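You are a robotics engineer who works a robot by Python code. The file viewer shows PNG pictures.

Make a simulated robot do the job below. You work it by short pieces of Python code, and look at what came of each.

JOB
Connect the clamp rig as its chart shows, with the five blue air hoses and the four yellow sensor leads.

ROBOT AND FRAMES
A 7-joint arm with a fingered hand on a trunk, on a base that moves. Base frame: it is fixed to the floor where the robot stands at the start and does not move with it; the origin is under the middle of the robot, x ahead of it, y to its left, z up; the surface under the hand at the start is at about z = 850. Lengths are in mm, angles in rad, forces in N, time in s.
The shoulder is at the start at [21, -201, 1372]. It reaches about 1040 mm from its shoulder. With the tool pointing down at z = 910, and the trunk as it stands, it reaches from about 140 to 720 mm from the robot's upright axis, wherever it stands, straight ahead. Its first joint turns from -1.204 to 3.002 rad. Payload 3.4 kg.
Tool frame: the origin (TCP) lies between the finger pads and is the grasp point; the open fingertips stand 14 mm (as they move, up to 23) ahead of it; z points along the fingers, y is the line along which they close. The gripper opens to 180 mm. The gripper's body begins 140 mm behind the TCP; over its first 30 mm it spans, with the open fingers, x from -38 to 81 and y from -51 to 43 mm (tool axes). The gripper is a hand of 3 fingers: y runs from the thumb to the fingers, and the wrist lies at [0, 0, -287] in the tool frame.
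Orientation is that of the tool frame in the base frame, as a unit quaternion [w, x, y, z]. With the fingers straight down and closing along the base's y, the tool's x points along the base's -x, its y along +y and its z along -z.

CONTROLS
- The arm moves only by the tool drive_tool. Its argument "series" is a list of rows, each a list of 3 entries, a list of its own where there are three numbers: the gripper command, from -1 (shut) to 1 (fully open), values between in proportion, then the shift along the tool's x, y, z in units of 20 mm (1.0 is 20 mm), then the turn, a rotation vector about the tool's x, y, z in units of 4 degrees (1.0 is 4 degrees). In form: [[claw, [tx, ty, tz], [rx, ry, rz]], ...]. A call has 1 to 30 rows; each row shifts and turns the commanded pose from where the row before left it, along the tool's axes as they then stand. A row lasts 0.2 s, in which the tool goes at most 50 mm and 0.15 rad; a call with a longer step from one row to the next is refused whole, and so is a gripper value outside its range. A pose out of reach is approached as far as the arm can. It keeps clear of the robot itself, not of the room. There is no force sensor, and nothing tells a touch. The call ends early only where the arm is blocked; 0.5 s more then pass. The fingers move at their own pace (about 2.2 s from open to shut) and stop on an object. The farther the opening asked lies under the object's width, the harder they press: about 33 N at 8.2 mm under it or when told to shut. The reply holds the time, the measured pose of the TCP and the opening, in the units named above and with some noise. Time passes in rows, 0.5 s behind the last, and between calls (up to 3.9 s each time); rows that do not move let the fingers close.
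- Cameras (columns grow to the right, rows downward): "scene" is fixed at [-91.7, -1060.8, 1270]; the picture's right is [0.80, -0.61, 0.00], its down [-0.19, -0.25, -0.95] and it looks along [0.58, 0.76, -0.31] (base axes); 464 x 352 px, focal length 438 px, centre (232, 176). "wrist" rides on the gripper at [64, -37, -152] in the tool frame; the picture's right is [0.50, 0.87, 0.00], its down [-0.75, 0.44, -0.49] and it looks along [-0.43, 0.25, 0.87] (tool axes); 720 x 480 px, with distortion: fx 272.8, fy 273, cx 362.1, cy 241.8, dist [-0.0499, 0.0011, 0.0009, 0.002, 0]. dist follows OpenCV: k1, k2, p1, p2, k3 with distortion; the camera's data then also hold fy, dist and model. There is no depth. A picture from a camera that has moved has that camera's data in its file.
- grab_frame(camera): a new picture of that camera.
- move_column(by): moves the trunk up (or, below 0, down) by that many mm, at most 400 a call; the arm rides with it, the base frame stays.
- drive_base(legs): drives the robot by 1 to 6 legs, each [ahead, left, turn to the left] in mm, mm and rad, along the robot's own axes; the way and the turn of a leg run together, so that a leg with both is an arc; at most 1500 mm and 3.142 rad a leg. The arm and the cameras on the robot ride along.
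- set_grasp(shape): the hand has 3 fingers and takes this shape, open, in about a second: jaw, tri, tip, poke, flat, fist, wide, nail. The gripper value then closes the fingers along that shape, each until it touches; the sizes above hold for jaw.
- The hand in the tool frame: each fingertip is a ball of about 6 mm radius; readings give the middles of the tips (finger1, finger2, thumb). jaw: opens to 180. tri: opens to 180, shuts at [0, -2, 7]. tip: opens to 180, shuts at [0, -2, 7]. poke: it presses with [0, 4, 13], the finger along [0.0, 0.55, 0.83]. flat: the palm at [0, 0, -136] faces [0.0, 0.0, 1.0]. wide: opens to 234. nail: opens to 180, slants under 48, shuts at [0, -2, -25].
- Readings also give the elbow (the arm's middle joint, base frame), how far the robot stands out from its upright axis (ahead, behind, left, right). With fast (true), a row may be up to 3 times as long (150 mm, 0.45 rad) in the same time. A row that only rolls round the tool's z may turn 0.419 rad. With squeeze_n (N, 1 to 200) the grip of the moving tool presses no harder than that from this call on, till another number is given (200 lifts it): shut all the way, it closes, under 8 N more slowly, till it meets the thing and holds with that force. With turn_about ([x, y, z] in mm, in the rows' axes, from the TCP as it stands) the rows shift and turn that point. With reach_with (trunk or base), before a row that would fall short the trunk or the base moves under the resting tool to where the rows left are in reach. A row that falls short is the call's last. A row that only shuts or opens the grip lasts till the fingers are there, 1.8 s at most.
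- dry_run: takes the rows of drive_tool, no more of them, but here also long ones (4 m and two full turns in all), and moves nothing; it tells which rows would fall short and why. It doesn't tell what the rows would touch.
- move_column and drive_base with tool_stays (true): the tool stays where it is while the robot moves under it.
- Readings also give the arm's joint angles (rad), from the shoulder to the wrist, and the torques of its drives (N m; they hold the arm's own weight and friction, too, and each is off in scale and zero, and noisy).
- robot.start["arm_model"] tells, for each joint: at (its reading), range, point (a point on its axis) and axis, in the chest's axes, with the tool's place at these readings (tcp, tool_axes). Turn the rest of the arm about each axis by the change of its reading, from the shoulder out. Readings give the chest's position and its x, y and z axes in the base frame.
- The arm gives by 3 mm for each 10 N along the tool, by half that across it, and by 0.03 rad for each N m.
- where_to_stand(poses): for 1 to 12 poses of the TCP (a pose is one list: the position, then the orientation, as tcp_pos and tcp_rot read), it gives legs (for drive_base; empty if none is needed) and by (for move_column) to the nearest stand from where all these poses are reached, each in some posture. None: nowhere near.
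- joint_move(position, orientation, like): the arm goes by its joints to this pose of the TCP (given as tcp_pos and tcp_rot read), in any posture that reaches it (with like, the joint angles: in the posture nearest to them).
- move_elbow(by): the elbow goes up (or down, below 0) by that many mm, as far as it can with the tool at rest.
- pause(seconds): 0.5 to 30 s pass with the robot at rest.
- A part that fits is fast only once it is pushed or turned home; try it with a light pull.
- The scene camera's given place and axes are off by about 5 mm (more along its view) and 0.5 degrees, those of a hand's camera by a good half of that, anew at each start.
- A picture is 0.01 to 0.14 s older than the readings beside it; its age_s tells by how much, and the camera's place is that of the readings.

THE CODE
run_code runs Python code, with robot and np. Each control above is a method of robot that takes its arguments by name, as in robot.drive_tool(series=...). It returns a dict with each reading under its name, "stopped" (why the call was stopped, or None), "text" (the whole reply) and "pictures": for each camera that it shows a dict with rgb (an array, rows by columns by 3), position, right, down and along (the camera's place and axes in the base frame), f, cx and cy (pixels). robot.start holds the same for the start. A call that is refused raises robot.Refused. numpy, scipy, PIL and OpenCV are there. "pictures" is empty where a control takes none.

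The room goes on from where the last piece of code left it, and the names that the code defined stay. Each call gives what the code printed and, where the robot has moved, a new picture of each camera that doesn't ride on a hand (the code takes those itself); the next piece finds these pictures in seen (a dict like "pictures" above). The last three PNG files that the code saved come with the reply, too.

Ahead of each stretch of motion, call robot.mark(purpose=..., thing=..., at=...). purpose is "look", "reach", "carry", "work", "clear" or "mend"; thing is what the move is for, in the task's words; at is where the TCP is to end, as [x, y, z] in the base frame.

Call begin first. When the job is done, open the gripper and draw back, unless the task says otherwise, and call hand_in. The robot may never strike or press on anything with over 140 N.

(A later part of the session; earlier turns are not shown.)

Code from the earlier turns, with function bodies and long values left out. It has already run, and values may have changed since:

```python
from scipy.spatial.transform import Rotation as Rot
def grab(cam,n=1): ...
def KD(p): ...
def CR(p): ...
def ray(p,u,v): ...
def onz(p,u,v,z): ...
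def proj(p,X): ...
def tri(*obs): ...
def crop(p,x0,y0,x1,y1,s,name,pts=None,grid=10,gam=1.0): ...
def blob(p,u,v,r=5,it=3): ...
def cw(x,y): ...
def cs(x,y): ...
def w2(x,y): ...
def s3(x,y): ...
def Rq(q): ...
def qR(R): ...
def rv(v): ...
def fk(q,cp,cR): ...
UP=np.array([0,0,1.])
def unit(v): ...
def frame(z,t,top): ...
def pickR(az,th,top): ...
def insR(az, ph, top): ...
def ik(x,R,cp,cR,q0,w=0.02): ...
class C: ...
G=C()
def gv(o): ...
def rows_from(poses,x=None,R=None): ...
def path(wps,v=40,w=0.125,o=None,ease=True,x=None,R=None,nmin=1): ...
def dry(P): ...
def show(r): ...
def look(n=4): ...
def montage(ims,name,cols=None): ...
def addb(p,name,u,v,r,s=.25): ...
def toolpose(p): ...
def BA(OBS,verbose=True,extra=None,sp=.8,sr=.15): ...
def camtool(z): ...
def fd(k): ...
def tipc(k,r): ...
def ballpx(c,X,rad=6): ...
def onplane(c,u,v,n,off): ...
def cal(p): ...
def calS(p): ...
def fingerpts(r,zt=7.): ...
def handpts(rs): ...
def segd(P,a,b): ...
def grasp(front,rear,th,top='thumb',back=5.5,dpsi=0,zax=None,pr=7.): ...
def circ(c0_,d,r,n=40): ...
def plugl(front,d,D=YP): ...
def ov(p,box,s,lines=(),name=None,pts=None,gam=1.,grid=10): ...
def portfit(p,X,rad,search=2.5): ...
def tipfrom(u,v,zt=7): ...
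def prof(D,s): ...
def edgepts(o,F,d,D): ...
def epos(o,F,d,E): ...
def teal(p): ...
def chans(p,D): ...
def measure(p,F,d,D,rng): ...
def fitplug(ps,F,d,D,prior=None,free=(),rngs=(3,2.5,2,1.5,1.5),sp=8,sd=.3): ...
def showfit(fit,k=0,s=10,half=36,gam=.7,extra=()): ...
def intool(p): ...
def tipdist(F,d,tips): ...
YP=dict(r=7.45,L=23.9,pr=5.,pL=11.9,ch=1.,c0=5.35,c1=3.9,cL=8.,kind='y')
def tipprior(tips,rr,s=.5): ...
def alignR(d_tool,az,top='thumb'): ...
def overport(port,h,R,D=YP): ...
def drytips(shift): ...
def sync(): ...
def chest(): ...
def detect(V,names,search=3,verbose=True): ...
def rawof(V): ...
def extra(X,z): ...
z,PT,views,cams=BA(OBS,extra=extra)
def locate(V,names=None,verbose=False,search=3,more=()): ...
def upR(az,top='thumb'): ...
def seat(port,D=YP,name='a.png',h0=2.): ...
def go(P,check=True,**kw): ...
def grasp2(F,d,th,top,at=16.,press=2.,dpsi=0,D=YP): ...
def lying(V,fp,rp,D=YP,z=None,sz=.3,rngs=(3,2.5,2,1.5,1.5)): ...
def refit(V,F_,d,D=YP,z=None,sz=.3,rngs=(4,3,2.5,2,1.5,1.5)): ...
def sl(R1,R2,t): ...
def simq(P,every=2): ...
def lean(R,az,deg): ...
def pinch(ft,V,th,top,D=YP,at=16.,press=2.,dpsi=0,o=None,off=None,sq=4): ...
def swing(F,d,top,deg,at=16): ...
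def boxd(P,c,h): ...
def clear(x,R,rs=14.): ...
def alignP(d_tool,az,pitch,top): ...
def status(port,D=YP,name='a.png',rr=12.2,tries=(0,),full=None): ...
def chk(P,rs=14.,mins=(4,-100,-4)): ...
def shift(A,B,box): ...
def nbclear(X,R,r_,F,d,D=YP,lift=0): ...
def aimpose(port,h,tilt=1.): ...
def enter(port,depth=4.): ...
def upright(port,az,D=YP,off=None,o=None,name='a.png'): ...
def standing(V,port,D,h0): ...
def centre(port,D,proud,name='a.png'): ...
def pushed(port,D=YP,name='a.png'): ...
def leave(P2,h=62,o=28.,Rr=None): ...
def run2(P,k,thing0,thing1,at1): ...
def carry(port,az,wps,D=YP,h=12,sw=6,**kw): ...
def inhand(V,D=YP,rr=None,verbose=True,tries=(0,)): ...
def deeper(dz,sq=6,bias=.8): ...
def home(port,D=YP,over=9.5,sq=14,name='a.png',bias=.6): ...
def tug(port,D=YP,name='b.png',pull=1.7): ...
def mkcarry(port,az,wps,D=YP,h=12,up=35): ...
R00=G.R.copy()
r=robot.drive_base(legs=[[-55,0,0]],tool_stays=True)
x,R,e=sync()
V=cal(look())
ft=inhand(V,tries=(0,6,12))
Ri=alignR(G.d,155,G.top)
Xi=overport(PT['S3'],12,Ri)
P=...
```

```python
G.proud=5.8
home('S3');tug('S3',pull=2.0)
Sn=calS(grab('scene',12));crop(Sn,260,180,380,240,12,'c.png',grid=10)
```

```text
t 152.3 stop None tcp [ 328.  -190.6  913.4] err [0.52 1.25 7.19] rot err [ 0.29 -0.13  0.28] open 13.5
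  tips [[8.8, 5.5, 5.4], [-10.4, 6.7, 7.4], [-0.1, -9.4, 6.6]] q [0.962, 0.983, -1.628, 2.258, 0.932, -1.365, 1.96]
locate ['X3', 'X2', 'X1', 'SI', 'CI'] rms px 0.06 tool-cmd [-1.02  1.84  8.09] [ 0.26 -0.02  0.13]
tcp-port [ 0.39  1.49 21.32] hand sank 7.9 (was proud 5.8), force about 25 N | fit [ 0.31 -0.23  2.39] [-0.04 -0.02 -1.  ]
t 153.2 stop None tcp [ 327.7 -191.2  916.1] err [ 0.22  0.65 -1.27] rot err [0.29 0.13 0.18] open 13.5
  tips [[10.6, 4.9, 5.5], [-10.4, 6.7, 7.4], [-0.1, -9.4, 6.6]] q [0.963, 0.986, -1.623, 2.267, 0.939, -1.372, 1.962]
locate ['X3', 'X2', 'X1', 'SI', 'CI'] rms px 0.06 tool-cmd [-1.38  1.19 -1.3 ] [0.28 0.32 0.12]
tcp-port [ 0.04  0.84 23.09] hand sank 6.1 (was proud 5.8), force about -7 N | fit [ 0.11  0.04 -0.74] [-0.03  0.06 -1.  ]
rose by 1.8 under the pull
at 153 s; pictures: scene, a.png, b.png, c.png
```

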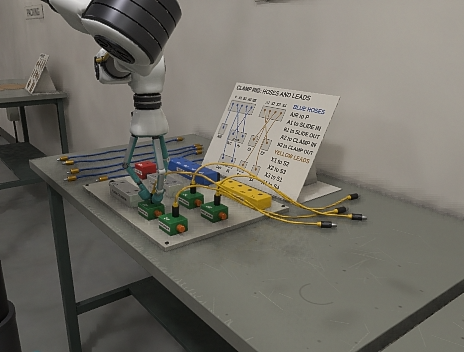

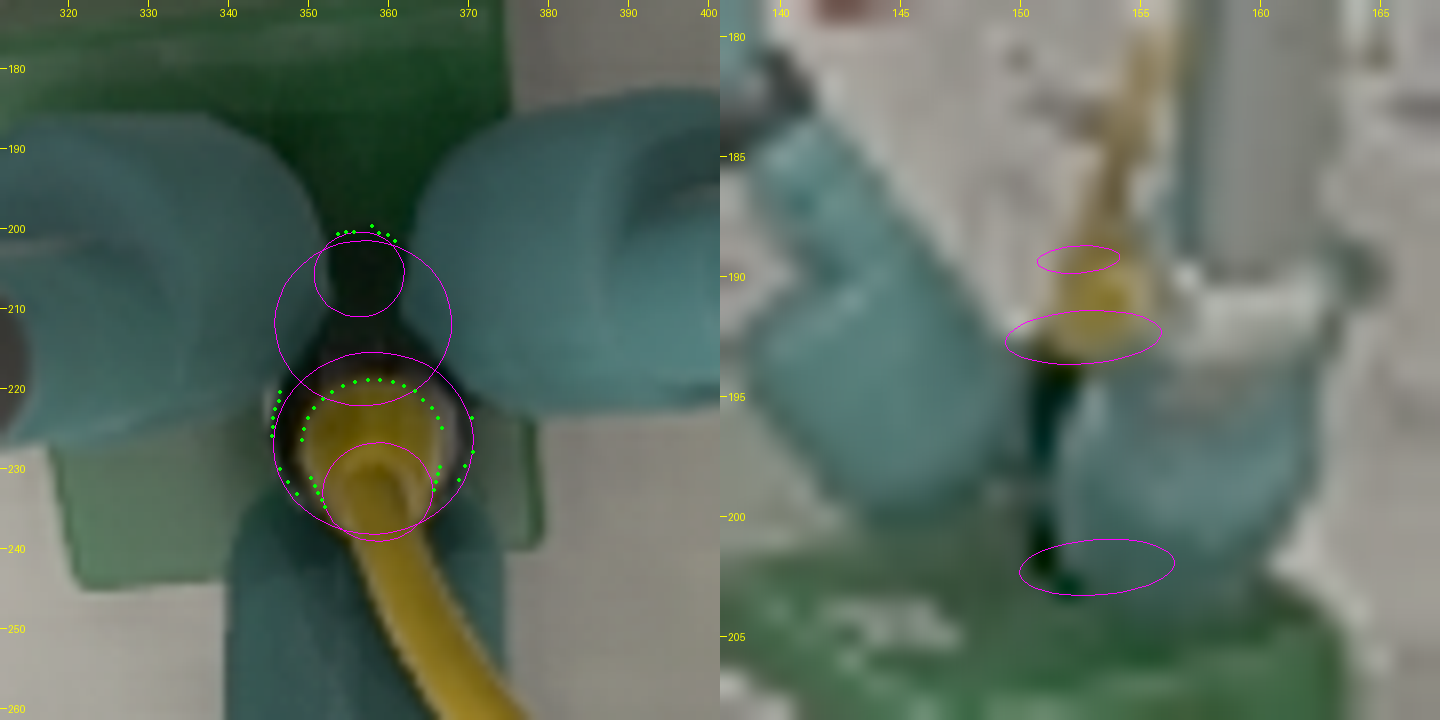

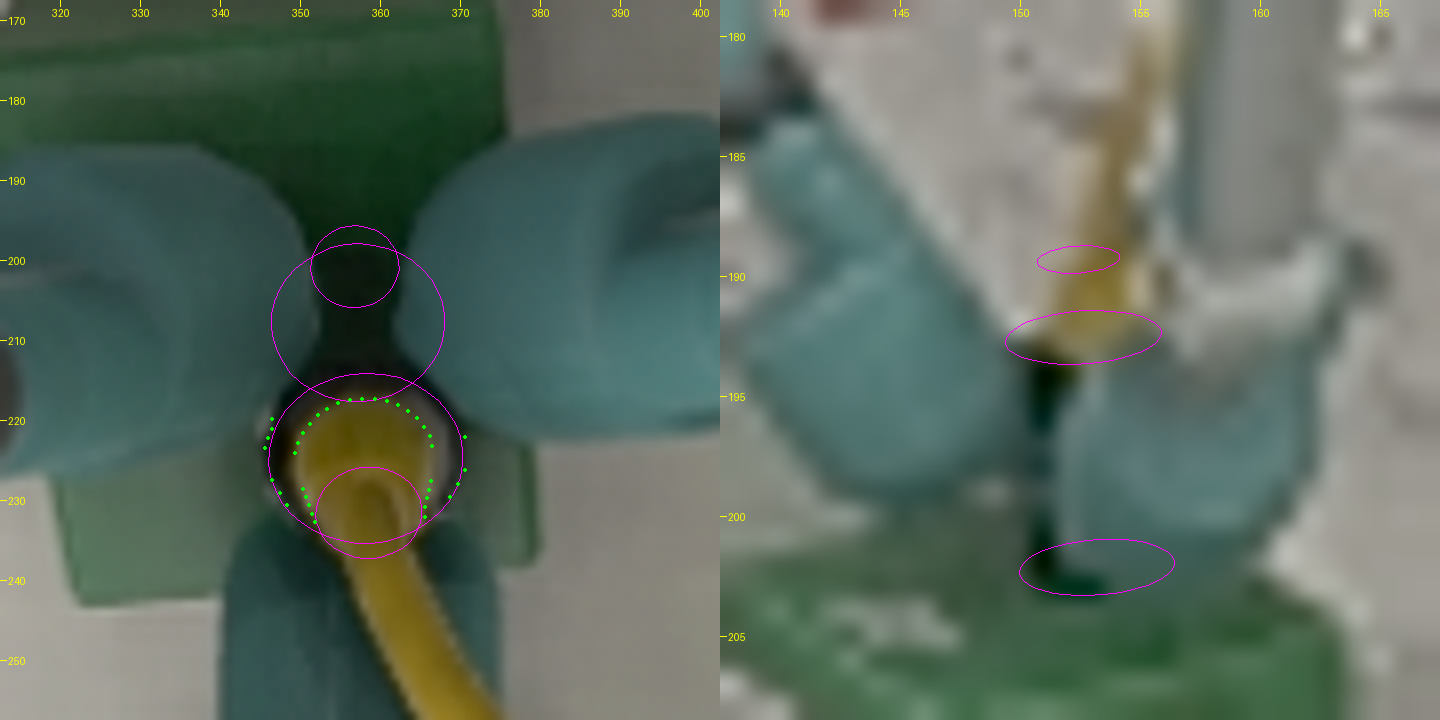

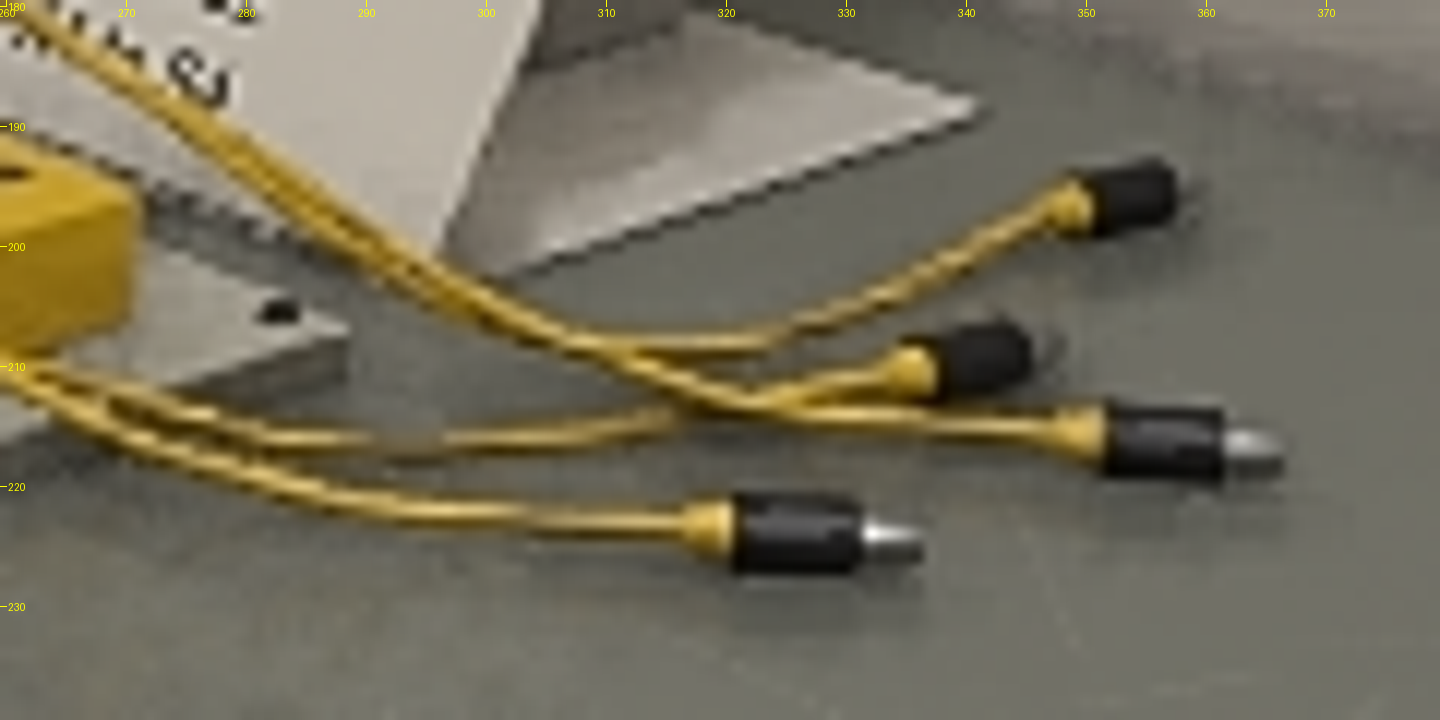

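```python
YF={}
for k,fp,rp in[('Y4',(331.2,224.3),(320.6,223.6)),('Y3',(361.4,216.9),(351.3,215.9)),('Y1',(344.3,208.8),(337,210.2)),('Y2',(356.3,195.4),(350,196.5))]:
    YF[k]=lying(Sn,fp,rp,rngs=(1.5,1.5,1))
f=YF['Y4'];Xg,Rg=grasp2(f['F'],f['d'],44,'f1',at=17.5,press=1.5);print(Xg,clear(Xg,Rg,21))
Ra=lean(G.R,330,8)
P=leave([(np.array([380,-250,1035.]),sl(Ra,Rg,.2)),(np.array([560,-420,985.]),sl(Ra,Rg,.8)),(Xg+UP*28,Rg)],h=72,o=29.,Rr=Ra);chk(P,21);simq(P,4)
```

```text
F [ 626.36 -472.78  857.68] az -45.4 dz -0.00 sd [0.67 0.62 0.3  0.04 0.02] rms 0.26 [95]
F [ 716.09 -487.69  857.52] az -53.0 dz 0.00 sd [0.   0.   0.   0.   0.01] rms 0.25 [100]
F [ 719.62 -430.71  857.68] az -9.5 dz -0.03 sd [0.83 0.66 0.3  0.02 0.01] rms 0.23 [96]
F [ 820.15 -388.07  857.68] az -8.1 dz -0.03 sd [1.   0.68 0.3  0.03 0.01] rms 0.19 [89]
[ 613.96 -460.21  866.09] (np.float64(63.01397565360938), np.float64(6.43684698834358), np.float64(-3.2265756084676696))
rows 17 min clearance chart/rig/table [74.27  5.85 24.77] [16  0 16]
every row is in reach
0 [ 0.96  1.   -1.62  2.27  0.94 -1.36  1.96] 0.0 0.0 [ 158. -506. 1294.] [ 326. -192. 1204.]
4 [ 1.11  1.09 -1.49  2.34  1.26 -1.45  1.94] 0.0 0.0 [ 154. -525. 1341.] [ 351. -218. 1294.]
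8 [ 1.09  1.21 -1.46  2.25  0.96 -1.36  2.19] 0.0 0.0 [ 114. -549. 1357.] [ 369. -289. 1306.]
12 [ 0.95  1.12 -1.46  1.94  0.54 -1.26  2.57] 0.0 0.0 [ 130. -531. 1319.] [ 415. -319. 1234.]
16 [ 0.76  0.83 -1.38  1.42  0.18 -1.16  2.92] 0.0 0.0 [ 166. -461. 1229.] [ 469. -313. 1094.]
at 153 s; pictures: scene
```

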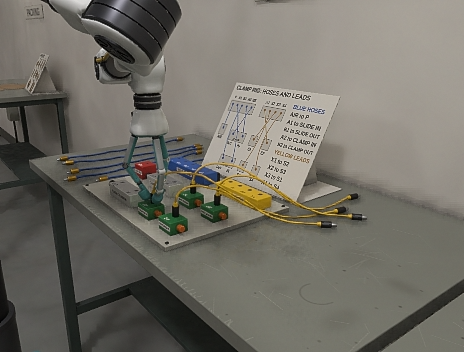

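```python
Xg,Rg=grasp2(f['F'],f['d'],44,'f1',at=17.5,press=1.5,dpsi=4)
P=leave([(np.array([380,-250,1035.]),sl(Ra,Rg,.2)),(np.array([560,-420,985.]),sl(Ra,Rg,.8)),(Xg+UP*25,Rg)],h=72,o=29.,Rr=Ra)
if chk(P,21):
    run2(P,5,G.thing+' in S3','yellow sensor lead from S3, free plug',Xg)
    V=locate(cal(look()));ft=refit(V,f['F'],f['d'],rngs=(6,5,4,3,2,1.5,1.5));showfit(ft,s=8,half=50).save('a.png');crop(V,0,0,720,480,2,'b.png',grid=50)
```

```text
rows 17 min clearance chart/rig/table [76.43  5.85 21.77] [16  0 16]
every row is in reach
t 158.6 stop None tcp [ 615.  -458.   891.4] err [1.05 2.21 0.31] rot err [0.   0.32 0.08] open 30.5
  tips [[18.1, 9.8, 7.5], [-18.2, 10.7, 7.8], [-0.1, -20.8, 7.3]] q [0.744, 0.85, -1.381, 1.45, 0.152, -1.124, 2.876]
locate [] rms px 0.00 tool-cmd [-0.18  2.14  1.07] [-0.02  0.35  0.11]
F [ 626.2  -473.94  857.64] az -43.4 dz -0.01 sd [0.14 0.26 0.29 0.01 0.01] rms 0.15 [72]
at 159 s; pictures: scene, a.png, b.png
```

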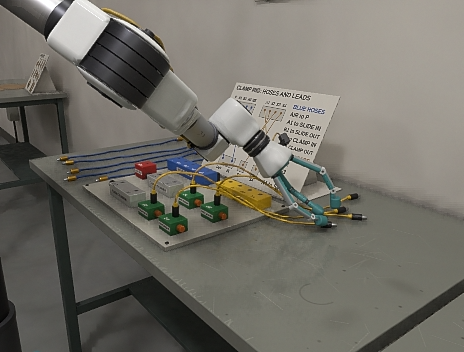

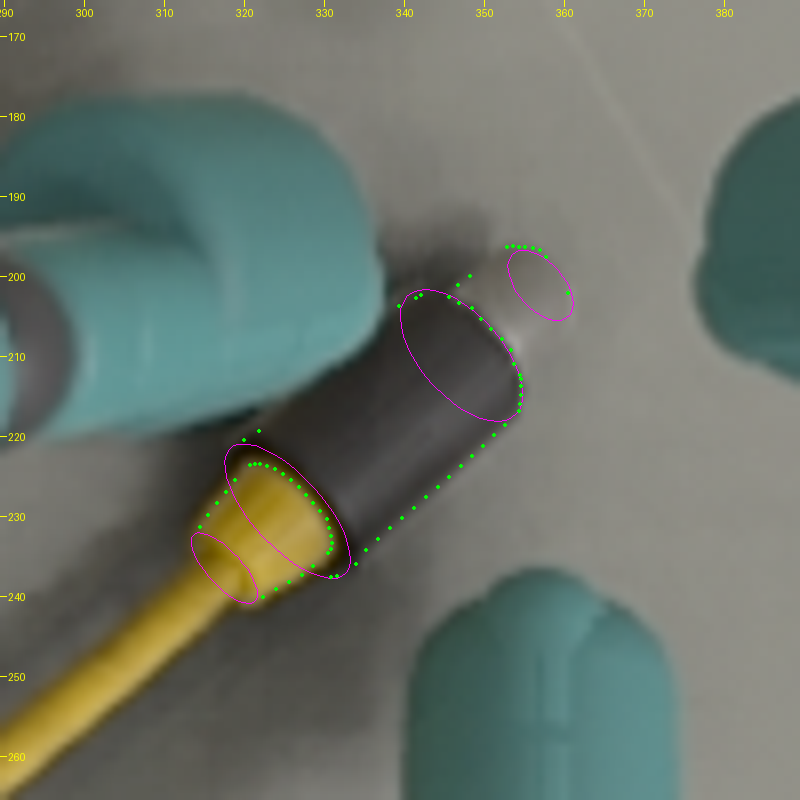

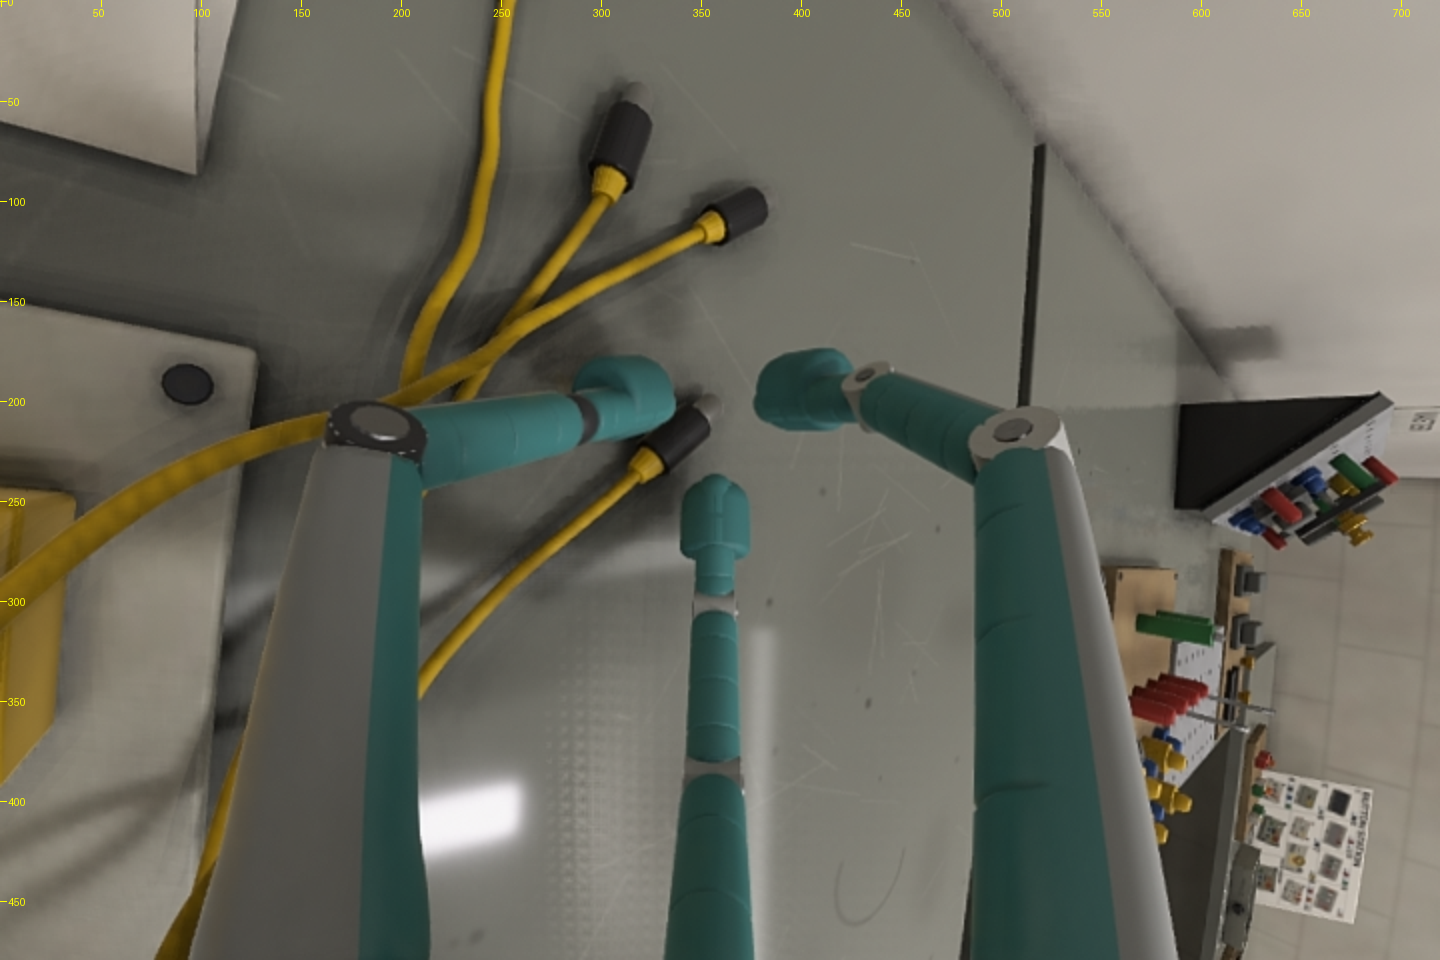

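```python
G.thing='yellow sensor lead from S3'
Vp=pinch(ft,V,44,'f1',at=17.5,press=1.5,dpsi=2);f0=inhand(Vp);G.F,G.d=f0['F'],f0['d']
def carry(port,az,wps,D=YP,h=12,sw=5,back=(0,0),up=35,**kw):
    G.F,G.d=swing(G.F,G.d,G.top,sw)
    robot.mark(purpose='carry',thing=G.thing+' to '+port,at=(PT[port]+UP*30).tolist())
    Ri=alignR(G.d,az,G.top);Xi=overport(PT[port],h,Ri,D)
    P=[(G.x+np.r_[np.array(back)*hh,hh],G.R,0.) for hh in(4,11,21)]
    W=[(np.array(a,float),sl(G.R,Ri,t) if np.isscalar(t) else t) for a,t in wps]
    P+=path(W+[(Xi+UP*up,Ri),(Xi,Ri)],v=32,w=.13,o=0.,x=P[-1][0])
    G.P=P
    if chk(P,**kw):
        go(P);return status(port,D,tries=(0,-6,6),full='b.png')
    G.F,G.d=swing(G.F,G.d,G.top,-sw)
carry('X2',88,[([570,-415,960],.18),([535,-330,1035],.5),([552,-235,1025],.85)],back=(-.3,.3));
```

```text
t 160.7 stop None tcp [ 615.1 -462.9  868.4] err [1.56 1.05 3.42] rot err [ 0.05 -0.04  0.18] open 17.6
  tips [[10.4, 7.0, 7.1], [-12.7, 8.8, 7.1], [0.0, -15.5, 6.6]] q [0.637, 0.792, -1.244, 1.36, 0.08, -1.072, 2.824]
F [ 3.78  3.48 18.01] d [0.57 0.37 0.73] tilt 42.7 r 7.25 c0 5.21 rms 0.3 [42] [ -2.95 -15.37 -17.61] [12.91 13.52 13.96]
rows 25 min clearance chart/rig/table [74.6  14.13  2.18] [0 1 0]
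every row is in reach
t 166.4 stop None tcp [ 564.1 -206.1  935.5] err [1.77 2.31 1.2 ] rot err [0.01 0.12 0.06] open 14.1
  tips [[6.0, 2.9, 5.7], [-11.0, 8.0, 7.1], [-0.3, -13.9, 6.8]] q [1.237, 0.225, -1.826, 1.152, 1.108, -1.749, 0.571]
locate ['X1', 'B2'] rms px 0.07 tool-cmd [0.71 2.07 1.91] [-0.1   0.01 -0.09]
F [ 1.87  1.28 21.22] d [0.51 0.28 0.81] tilt 35.7 r 7.23 c0 5.31 rms 0.15 [43] [-10.04 -16.13 -17.12] [12.64 12.25 12.25]
pin-port [-0.97 -1.04 13.19] dir [-0.05 -0.03 -1.  ]
at 166 s; pictures: scene, a.png, b.png
```

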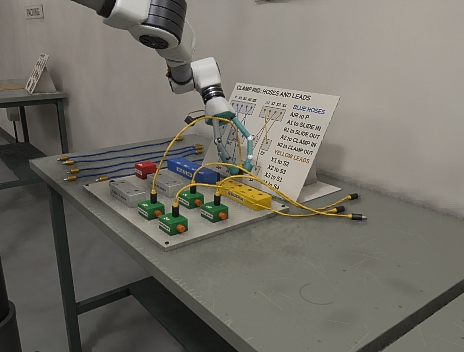

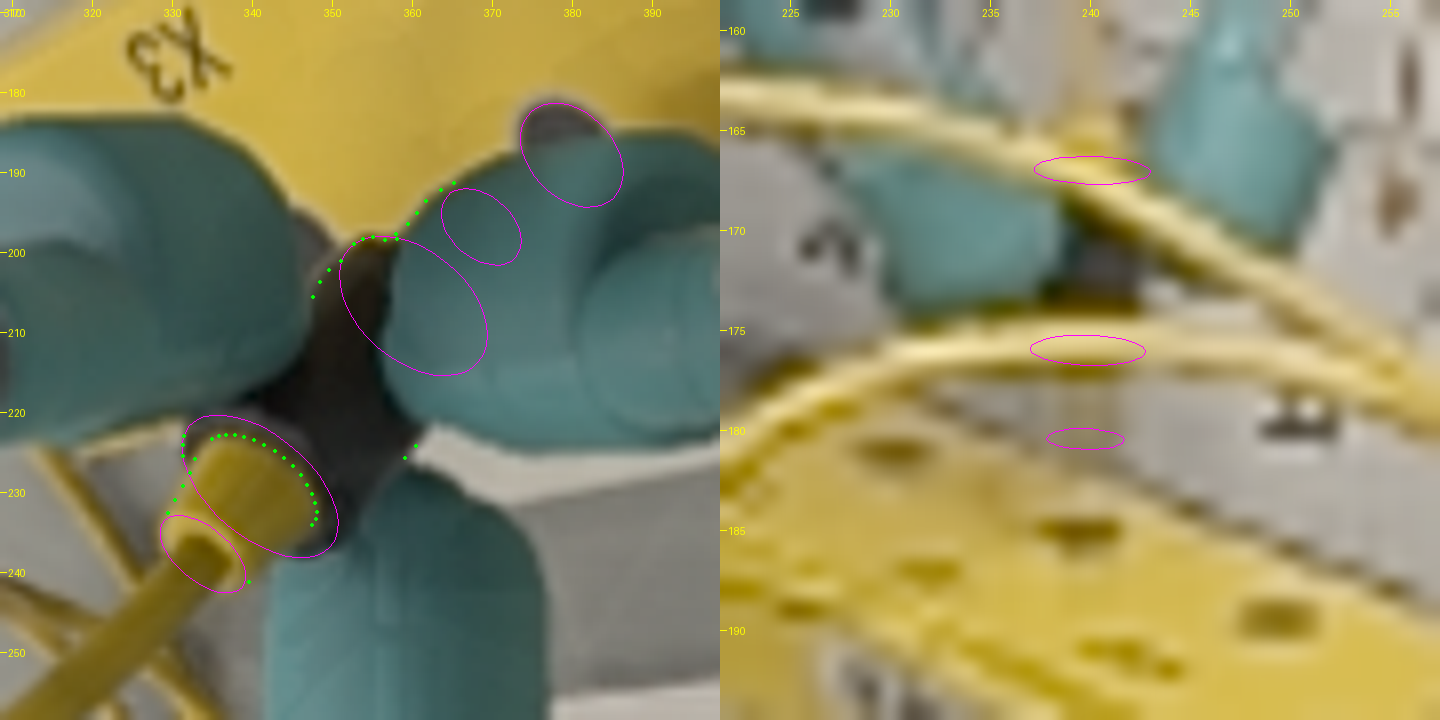

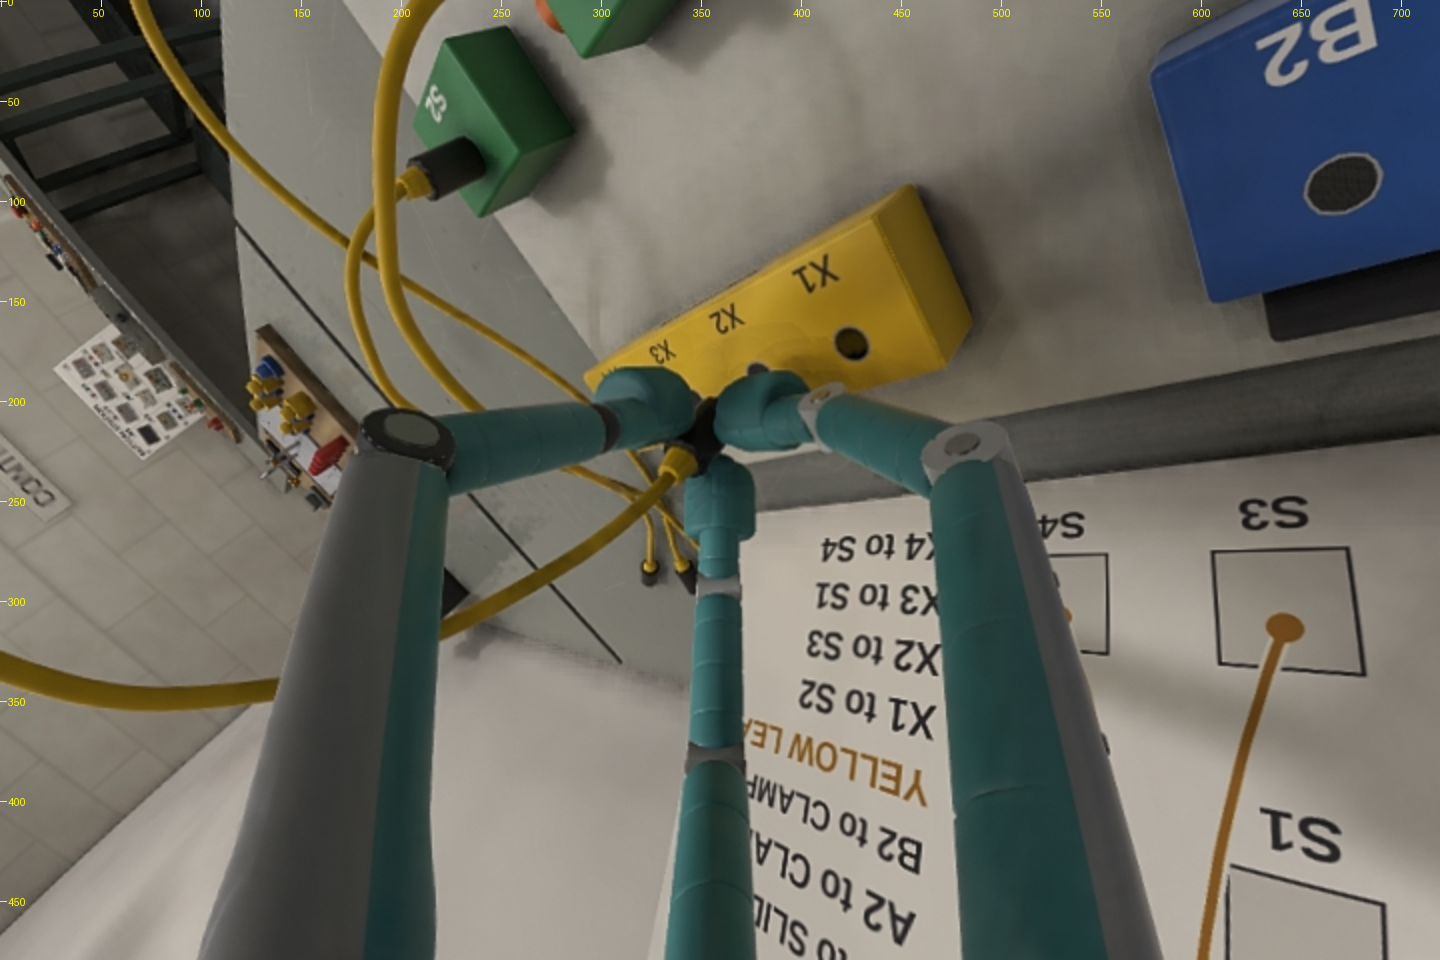

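```python
def insert(port,D=YP,d1=4.5,d2=6.5,sq=8,bias=.2):
    enter(port,d1);status(port,D,name='a.png');e=G.pin-PT[port]
    if e[2]<-2.0 and np.hypot(*e[:2])<1.2:
        deeper(d2,sq=sq,bias=bias);status(port,D,name='b.png');return (G.pin-PT[port])[2]
insert('X2')
```

```text
t 168.0 stop None tcp [ 563.1 -207.1  919.1] err [1.26 1.28 2.07] rot err [-0.14  0.24  0.13] open 14.2
  tips [[4.1, 2.4, 5.3], [-11.4, 6.7, 7.0], [-0.3, -13.9, 6.8]] q [1.215, 0.255, -1.822, 1.192, 1.068, -1.7, 0.614]
locate ['X1', 'B2'] rms px 0.05 tool-cmd [0.5  1.53 2.25] [-0.27  0.16 -0.06]
F [ 1.77  0.34 20.8 ] d [0.59 0.29 0.76] tilt 40.8 r 6.92 c0 5.93 rms 0.32 [25] [ -9.77 -16.31 -15.93] [12.43 11.75 12.21]
pin-port [-1.37  0.27 -3.41] dir [-0.03  0.09 -1.  ]
at 168 s; pictures: scene, a.png
```

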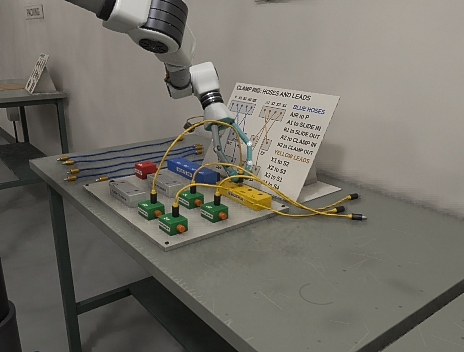

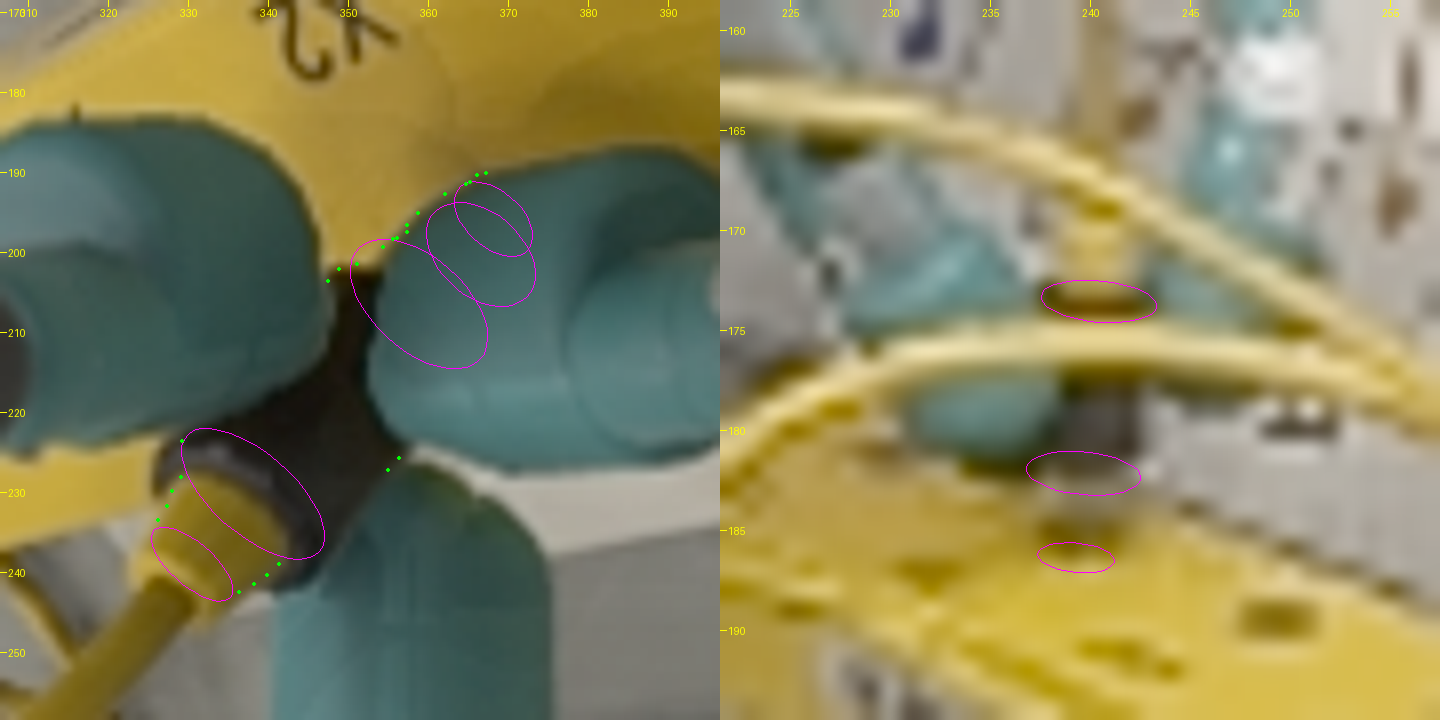

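```python
import inspect
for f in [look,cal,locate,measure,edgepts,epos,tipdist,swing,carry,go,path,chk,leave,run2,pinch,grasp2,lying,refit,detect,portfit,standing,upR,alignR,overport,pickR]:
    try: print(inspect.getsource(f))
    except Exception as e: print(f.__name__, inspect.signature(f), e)
print(YP,PT)
V=locate(cal(look()))
crop(V,290,160,410,280,8,'a.png',grid=10)
```

```text
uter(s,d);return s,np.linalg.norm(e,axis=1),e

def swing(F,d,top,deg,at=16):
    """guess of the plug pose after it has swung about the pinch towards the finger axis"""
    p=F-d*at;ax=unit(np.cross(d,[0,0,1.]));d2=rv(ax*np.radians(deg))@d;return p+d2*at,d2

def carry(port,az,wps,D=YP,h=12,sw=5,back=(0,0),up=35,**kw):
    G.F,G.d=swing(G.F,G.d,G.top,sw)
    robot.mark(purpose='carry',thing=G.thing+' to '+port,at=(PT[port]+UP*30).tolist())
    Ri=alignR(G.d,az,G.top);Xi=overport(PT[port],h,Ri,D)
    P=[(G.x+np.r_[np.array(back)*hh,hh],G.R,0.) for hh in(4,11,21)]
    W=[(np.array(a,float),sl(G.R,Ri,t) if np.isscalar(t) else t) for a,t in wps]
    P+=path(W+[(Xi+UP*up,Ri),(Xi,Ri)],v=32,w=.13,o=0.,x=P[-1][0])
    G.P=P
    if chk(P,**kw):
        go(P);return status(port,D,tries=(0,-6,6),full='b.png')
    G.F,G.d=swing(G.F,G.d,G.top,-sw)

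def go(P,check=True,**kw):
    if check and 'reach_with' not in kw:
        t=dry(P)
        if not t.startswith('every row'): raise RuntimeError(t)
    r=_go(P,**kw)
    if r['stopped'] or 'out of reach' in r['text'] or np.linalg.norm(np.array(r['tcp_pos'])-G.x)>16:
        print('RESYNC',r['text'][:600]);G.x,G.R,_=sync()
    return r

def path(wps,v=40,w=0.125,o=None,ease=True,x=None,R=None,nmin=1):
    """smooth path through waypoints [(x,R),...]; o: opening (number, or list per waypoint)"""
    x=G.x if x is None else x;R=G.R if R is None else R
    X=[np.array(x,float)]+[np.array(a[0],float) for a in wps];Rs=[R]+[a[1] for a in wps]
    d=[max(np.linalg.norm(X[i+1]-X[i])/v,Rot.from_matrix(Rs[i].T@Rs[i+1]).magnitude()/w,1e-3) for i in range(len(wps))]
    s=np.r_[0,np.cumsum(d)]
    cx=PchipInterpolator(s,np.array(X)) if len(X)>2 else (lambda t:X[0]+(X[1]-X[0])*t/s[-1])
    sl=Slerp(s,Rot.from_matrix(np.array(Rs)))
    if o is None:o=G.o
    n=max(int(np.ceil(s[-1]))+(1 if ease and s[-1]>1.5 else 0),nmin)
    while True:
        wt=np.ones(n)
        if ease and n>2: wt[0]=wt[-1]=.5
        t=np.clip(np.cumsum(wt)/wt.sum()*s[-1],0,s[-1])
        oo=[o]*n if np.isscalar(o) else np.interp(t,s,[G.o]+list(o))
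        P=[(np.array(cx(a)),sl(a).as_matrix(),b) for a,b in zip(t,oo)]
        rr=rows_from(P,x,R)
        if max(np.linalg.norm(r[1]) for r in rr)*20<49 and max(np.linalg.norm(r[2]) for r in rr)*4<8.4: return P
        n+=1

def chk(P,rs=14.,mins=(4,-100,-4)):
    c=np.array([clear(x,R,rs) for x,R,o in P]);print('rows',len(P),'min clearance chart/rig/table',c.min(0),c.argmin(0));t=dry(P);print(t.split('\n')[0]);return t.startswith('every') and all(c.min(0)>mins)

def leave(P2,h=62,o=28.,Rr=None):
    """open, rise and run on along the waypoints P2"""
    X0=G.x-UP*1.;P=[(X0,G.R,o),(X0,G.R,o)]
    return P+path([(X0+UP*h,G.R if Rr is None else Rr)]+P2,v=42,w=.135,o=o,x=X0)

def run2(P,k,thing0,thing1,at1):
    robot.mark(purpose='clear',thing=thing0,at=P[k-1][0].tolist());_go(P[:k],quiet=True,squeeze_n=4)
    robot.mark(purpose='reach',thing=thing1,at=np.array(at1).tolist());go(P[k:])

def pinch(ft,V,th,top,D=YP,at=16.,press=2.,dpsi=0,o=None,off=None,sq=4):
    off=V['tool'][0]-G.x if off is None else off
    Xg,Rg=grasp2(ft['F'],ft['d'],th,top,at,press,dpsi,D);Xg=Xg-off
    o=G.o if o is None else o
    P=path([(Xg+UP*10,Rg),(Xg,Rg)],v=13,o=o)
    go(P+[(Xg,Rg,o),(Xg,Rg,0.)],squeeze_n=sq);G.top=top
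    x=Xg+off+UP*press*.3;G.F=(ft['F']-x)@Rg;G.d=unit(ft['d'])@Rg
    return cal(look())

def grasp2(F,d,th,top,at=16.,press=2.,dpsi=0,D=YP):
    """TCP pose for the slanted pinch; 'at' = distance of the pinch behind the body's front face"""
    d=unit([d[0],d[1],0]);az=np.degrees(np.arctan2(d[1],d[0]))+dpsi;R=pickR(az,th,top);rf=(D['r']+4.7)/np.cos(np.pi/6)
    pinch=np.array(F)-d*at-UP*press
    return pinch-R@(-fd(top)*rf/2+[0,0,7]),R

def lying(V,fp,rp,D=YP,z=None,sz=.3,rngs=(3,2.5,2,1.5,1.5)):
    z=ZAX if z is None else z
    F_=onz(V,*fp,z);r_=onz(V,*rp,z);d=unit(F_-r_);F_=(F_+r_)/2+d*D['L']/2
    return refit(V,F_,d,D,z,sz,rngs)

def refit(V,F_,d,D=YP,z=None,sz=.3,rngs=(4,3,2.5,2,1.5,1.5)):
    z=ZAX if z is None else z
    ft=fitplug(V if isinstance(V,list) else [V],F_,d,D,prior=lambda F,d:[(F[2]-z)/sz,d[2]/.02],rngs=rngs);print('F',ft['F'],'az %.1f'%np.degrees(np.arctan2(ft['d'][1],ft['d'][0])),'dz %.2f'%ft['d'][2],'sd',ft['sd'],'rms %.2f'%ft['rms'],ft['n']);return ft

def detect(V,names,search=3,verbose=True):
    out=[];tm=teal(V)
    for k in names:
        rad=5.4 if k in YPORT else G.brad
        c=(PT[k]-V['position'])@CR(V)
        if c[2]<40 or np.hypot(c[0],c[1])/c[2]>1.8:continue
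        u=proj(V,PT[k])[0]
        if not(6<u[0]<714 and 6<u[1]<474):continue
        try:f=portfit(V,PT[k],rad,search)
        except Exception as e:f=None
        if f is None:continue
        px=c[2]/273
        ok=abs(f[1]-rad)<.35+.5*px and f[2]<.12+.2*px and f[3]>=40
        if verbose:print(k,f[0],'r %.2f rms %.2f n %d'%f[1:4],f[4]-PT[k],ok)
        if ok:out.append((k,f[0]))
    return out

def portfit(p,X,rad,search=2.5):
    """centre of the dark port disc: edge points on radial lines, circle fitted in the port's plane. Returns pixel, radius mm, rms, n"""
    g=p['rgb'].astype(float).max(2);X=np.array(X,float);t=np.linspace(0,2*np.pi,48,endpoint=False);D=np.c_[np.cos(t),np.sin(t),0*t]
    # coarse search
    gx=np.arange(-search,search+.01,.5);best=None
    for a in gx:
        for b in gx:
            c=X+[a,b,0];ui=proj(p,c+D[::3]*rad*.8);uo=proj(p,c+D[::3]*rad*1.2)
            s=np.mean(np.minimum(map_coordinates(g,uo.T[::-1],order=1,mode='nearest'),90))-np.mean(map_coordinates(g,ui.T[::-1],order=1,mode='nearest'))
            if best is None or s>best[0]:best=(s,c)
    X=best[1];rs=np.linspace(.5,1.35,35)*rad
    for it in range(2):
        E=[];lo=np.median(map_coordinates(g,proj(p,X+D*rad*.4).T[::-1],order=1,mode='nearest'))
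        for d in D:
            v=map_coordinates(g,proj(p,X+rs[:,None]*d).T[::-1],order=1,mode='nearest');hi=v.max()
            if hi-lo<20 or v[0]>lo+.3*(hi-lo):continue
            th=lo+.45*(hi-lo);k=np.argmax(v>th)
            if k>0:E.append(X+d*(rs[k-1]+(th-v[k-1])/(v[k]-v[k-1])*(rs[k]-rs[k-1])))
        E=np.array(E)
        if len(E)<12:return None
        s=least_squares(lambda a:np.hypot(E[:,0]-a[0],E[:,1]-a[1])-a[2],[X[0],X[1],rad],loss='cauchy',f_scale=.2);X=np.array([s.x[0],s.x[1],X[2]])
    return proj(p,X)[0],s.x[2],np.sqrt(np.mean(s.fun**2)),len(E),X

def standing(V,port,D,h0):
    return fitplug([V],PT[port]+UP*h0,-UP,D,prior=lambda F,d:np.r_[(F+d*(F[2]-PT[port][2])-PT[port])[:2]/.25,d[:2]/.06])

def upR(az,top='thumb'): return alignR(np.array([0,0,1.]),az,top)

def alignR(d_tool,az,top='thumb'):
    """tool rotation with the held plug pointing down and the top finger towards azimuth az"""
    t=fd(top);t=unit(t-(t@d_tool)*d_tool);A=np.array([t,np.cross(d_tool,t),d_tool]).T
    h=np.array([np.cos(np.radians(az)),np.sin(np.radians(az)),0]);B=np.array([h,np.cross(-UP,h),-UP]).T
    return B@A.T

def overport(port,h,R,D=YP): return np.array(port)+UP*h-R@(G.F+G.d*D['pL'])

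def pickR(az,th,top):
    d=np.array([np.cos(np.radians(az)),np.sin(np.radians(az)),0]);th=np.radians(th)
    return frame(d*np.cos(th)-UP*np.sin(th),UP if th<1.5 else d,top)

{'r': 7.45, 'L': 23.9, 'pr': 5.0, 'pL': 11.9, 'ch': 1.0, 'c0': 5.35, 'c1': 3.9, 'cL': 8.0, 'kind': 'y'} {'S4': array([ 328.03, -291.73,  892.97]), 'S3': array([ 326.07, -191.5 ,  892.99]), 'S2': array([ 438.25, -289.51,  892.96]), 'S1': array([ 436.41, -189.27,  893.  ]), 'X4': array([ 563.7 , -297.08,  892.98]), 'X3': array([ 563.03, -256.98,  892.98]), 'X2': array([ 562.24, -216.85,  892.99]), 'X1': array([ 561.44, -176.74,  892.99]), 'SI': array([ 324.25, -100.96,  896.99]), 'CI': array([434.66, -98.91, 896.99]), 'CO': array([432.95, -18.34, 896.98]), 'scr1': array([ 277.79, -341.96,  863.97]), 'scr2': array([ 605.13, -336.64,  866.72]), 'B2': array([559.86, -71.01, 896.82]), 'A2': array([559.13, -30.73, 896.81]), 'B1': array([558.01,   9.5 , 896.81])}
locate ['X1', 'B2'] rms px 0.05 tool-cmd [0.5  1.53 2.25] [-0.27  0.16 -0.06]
at 168 s; pictures: a.png
```

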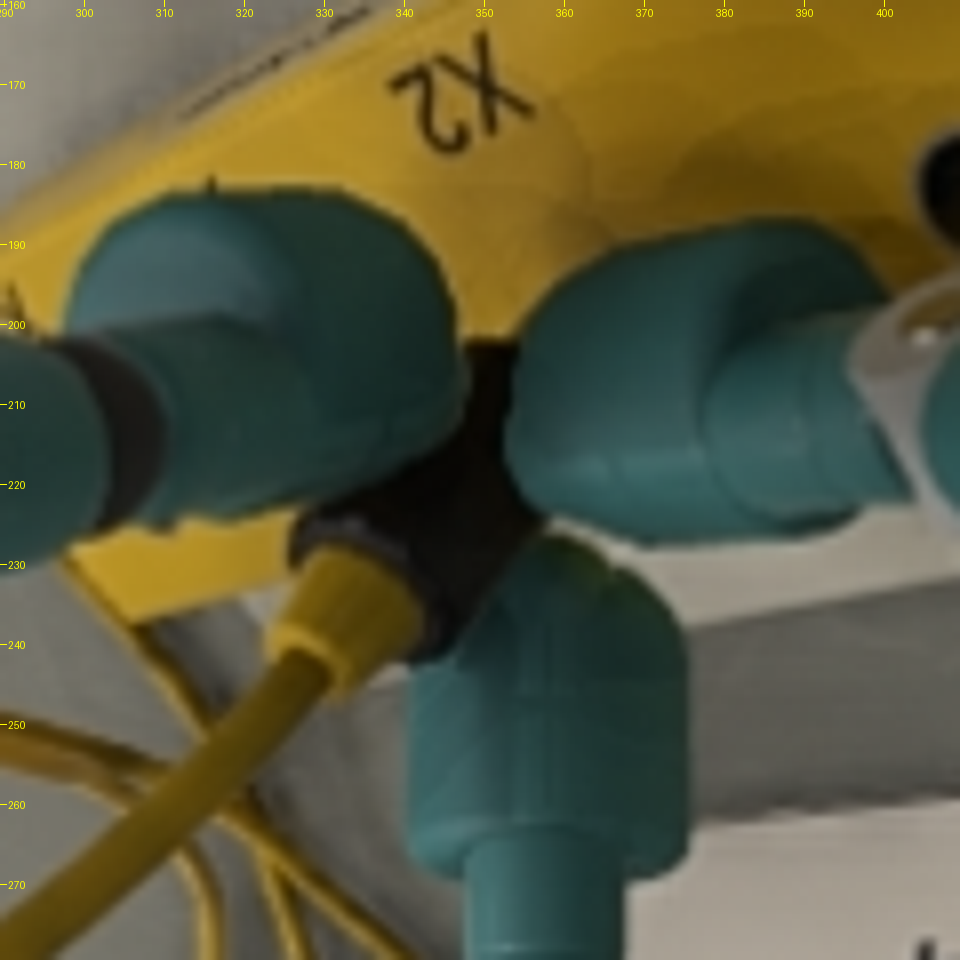

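```python
F0=np.array([1.87,1.28,21.22]);d0=unit([.51,.28,.81]);x,R=V['tool']
res=[]
for back in (2,3.5,5):
  for sw in (-8,0,8):
    F,d=swing(F0-d0*back,d0,'f1',sw)
    ft=fitplug([intool(V)],F,d,YP,rngs=(4,3,2.5,2,1.5,1.5),prior=lambda F,d:np.tile((tipdist(F,d,V['tips'])[1]-np.array([12.75,11.85,11.85]))/1.5,3))
    pin=x+R@(ft['F']+ft['d']*YP['pL'])
    print(back,sw,ft['F'],ft['d'],ft['n'],round(ft['rms'],2),'pin',pin-PT['X2'],R@ft['d']);res.append(ft)
b=max(res,key=lambda f:f['n'][0]/(1+(f['rms']/.3)**2))
showfit(b,s=10,half=45).save('a.png')
```

```text
2 -8 [-1.43 -0.78 19.12] [0.54 0.28 0.8 ] [44] 0.22 pin [-0.76 -2.25 -0.14] [-0.02  0.02 -1.  ]
2 0 [-1.45 -0.76 19.15] [0.54 0.28 0.8 ] [45] 0.25 pin [-0.75 -2.26 -0.17] [-0.02  0.02 -1.  ]
2 8 [-1.47 -0.78 19.12] [0.53 0.28 0.8 ] [44] 0.23 pin [-0.74 -2.31 -0.13] [-0.02  0.02 -1.  ]
3.5 -8 [-1.46 -0.78 19.13] [0.53 0.28 0.8 ] [44] 0.23 pin [-0.74 -2.3  -0.14] [-0.02  0.02 -1.  ]
3.5 0 [-1.51 -0.77 19.19] [0.53 0.28 0.8 ] [46] 0.25 pin [-0.72 -2.36 -0.16] [-0.02  0.02 -1.  ]
3.5 8 [-1.48 -0.76 19.17] [0.54 0.28 0.8 ] [45] 0.26 pin [-0.72 -2.32 -0.16] [-0.02  0.02 -1.  ]
5 -8 [-1.49 -0.77 19.17] [0.54 0.28 0.8 ] [46] 0.25 pin [-0.73 -2.33 -0.15] [-0.02  0.02 -1.  ]
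5 0 [-1.5  -0.78 19.18] [0.53 0.28 0.8 ] [46] 0.25 pin [-0.72 -2.36 -0.16] [-0.02  0.02 -1.  ]
5 8 [-1.48 -0.76 19.16] [0.53 0.28 0.8 ] [45] 0.26 pin [-0.72 -2.31 -0.15] [-0.02  0.02 -1.  ]
at 168 s; pictures: a.png
```

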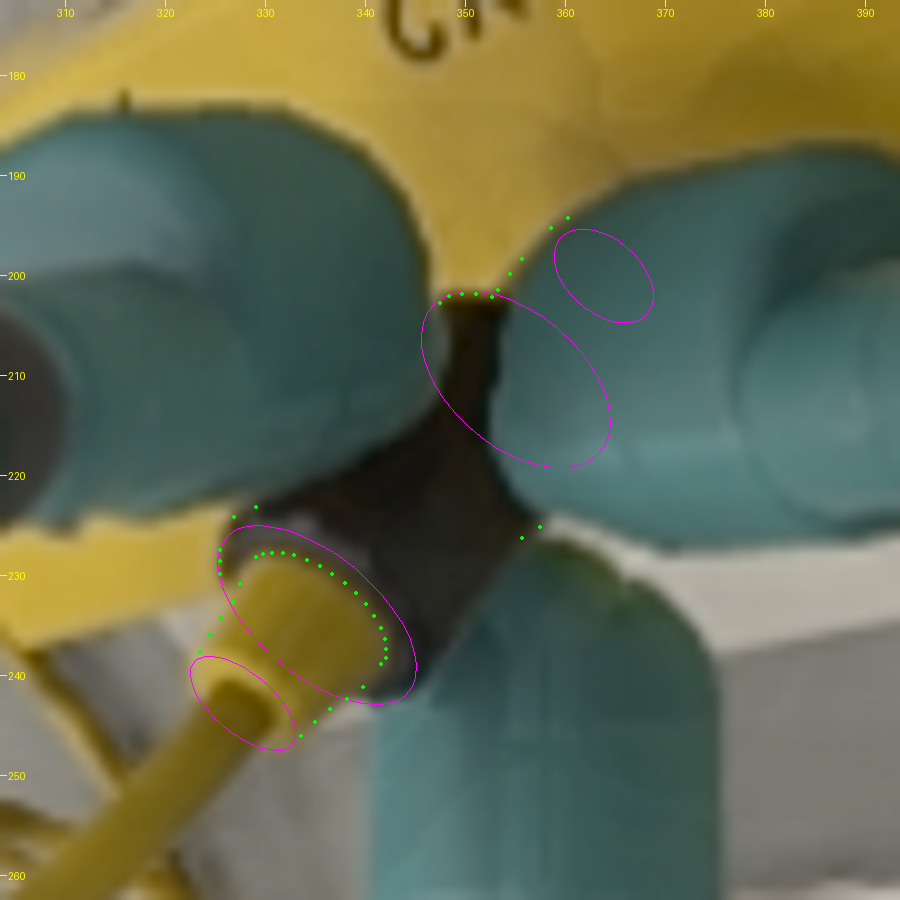

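```python
G.F,G.d=b['F'],b['d']
robot.mark(purpose='mend',thing=G.thing+' into X2',at=(G.x+[0.5,1.5,6]).tolist())
go([(G.x+[0,0,3],G.R,0.),(G.x+[0.5,1.5,6],G.R,0.)])
G.F=G.F+G.d*.7
status('X2');print(G.last['fingertips'])
```

```text
t 169.2 stop None tcp [ 562.2 -205.3  921.8] err [-0.14  1.58 -1.23] rot err [0.04 0.29 0.17] open 12.7
  tips [[5.1, 2.8, 5.9], [-9.6, 8.4, 6.4], [-0.3, -13.9, 6.8]] q [1.22, 0.26, -1.817, 1.21, 1.07, -1.71, 0.62]
locate ['X1', 'B2'] rms px 0.06 tool-cmd [-0.23  1.51  1.19] [-0.2   0.13  0.  ]
F [-0.73 -1.49 18.58] d [0.5  0.23 0.83] tilt 33.8 r 7.25 c0 5.07 rms 0.22 [51] [ -6.6  -12.3  -12.46] [13.03 13.18 11.73]
pin-port [-2.21 -0.85  5.09] dir [-0.05 -0.04 -1.  ]
[[5.1, 2.8, 5.9], [-9.6, 8.4, 6.4], [-0.3, -13.9, 6.8]]
at 169 s; pictures: scene, a.png
```

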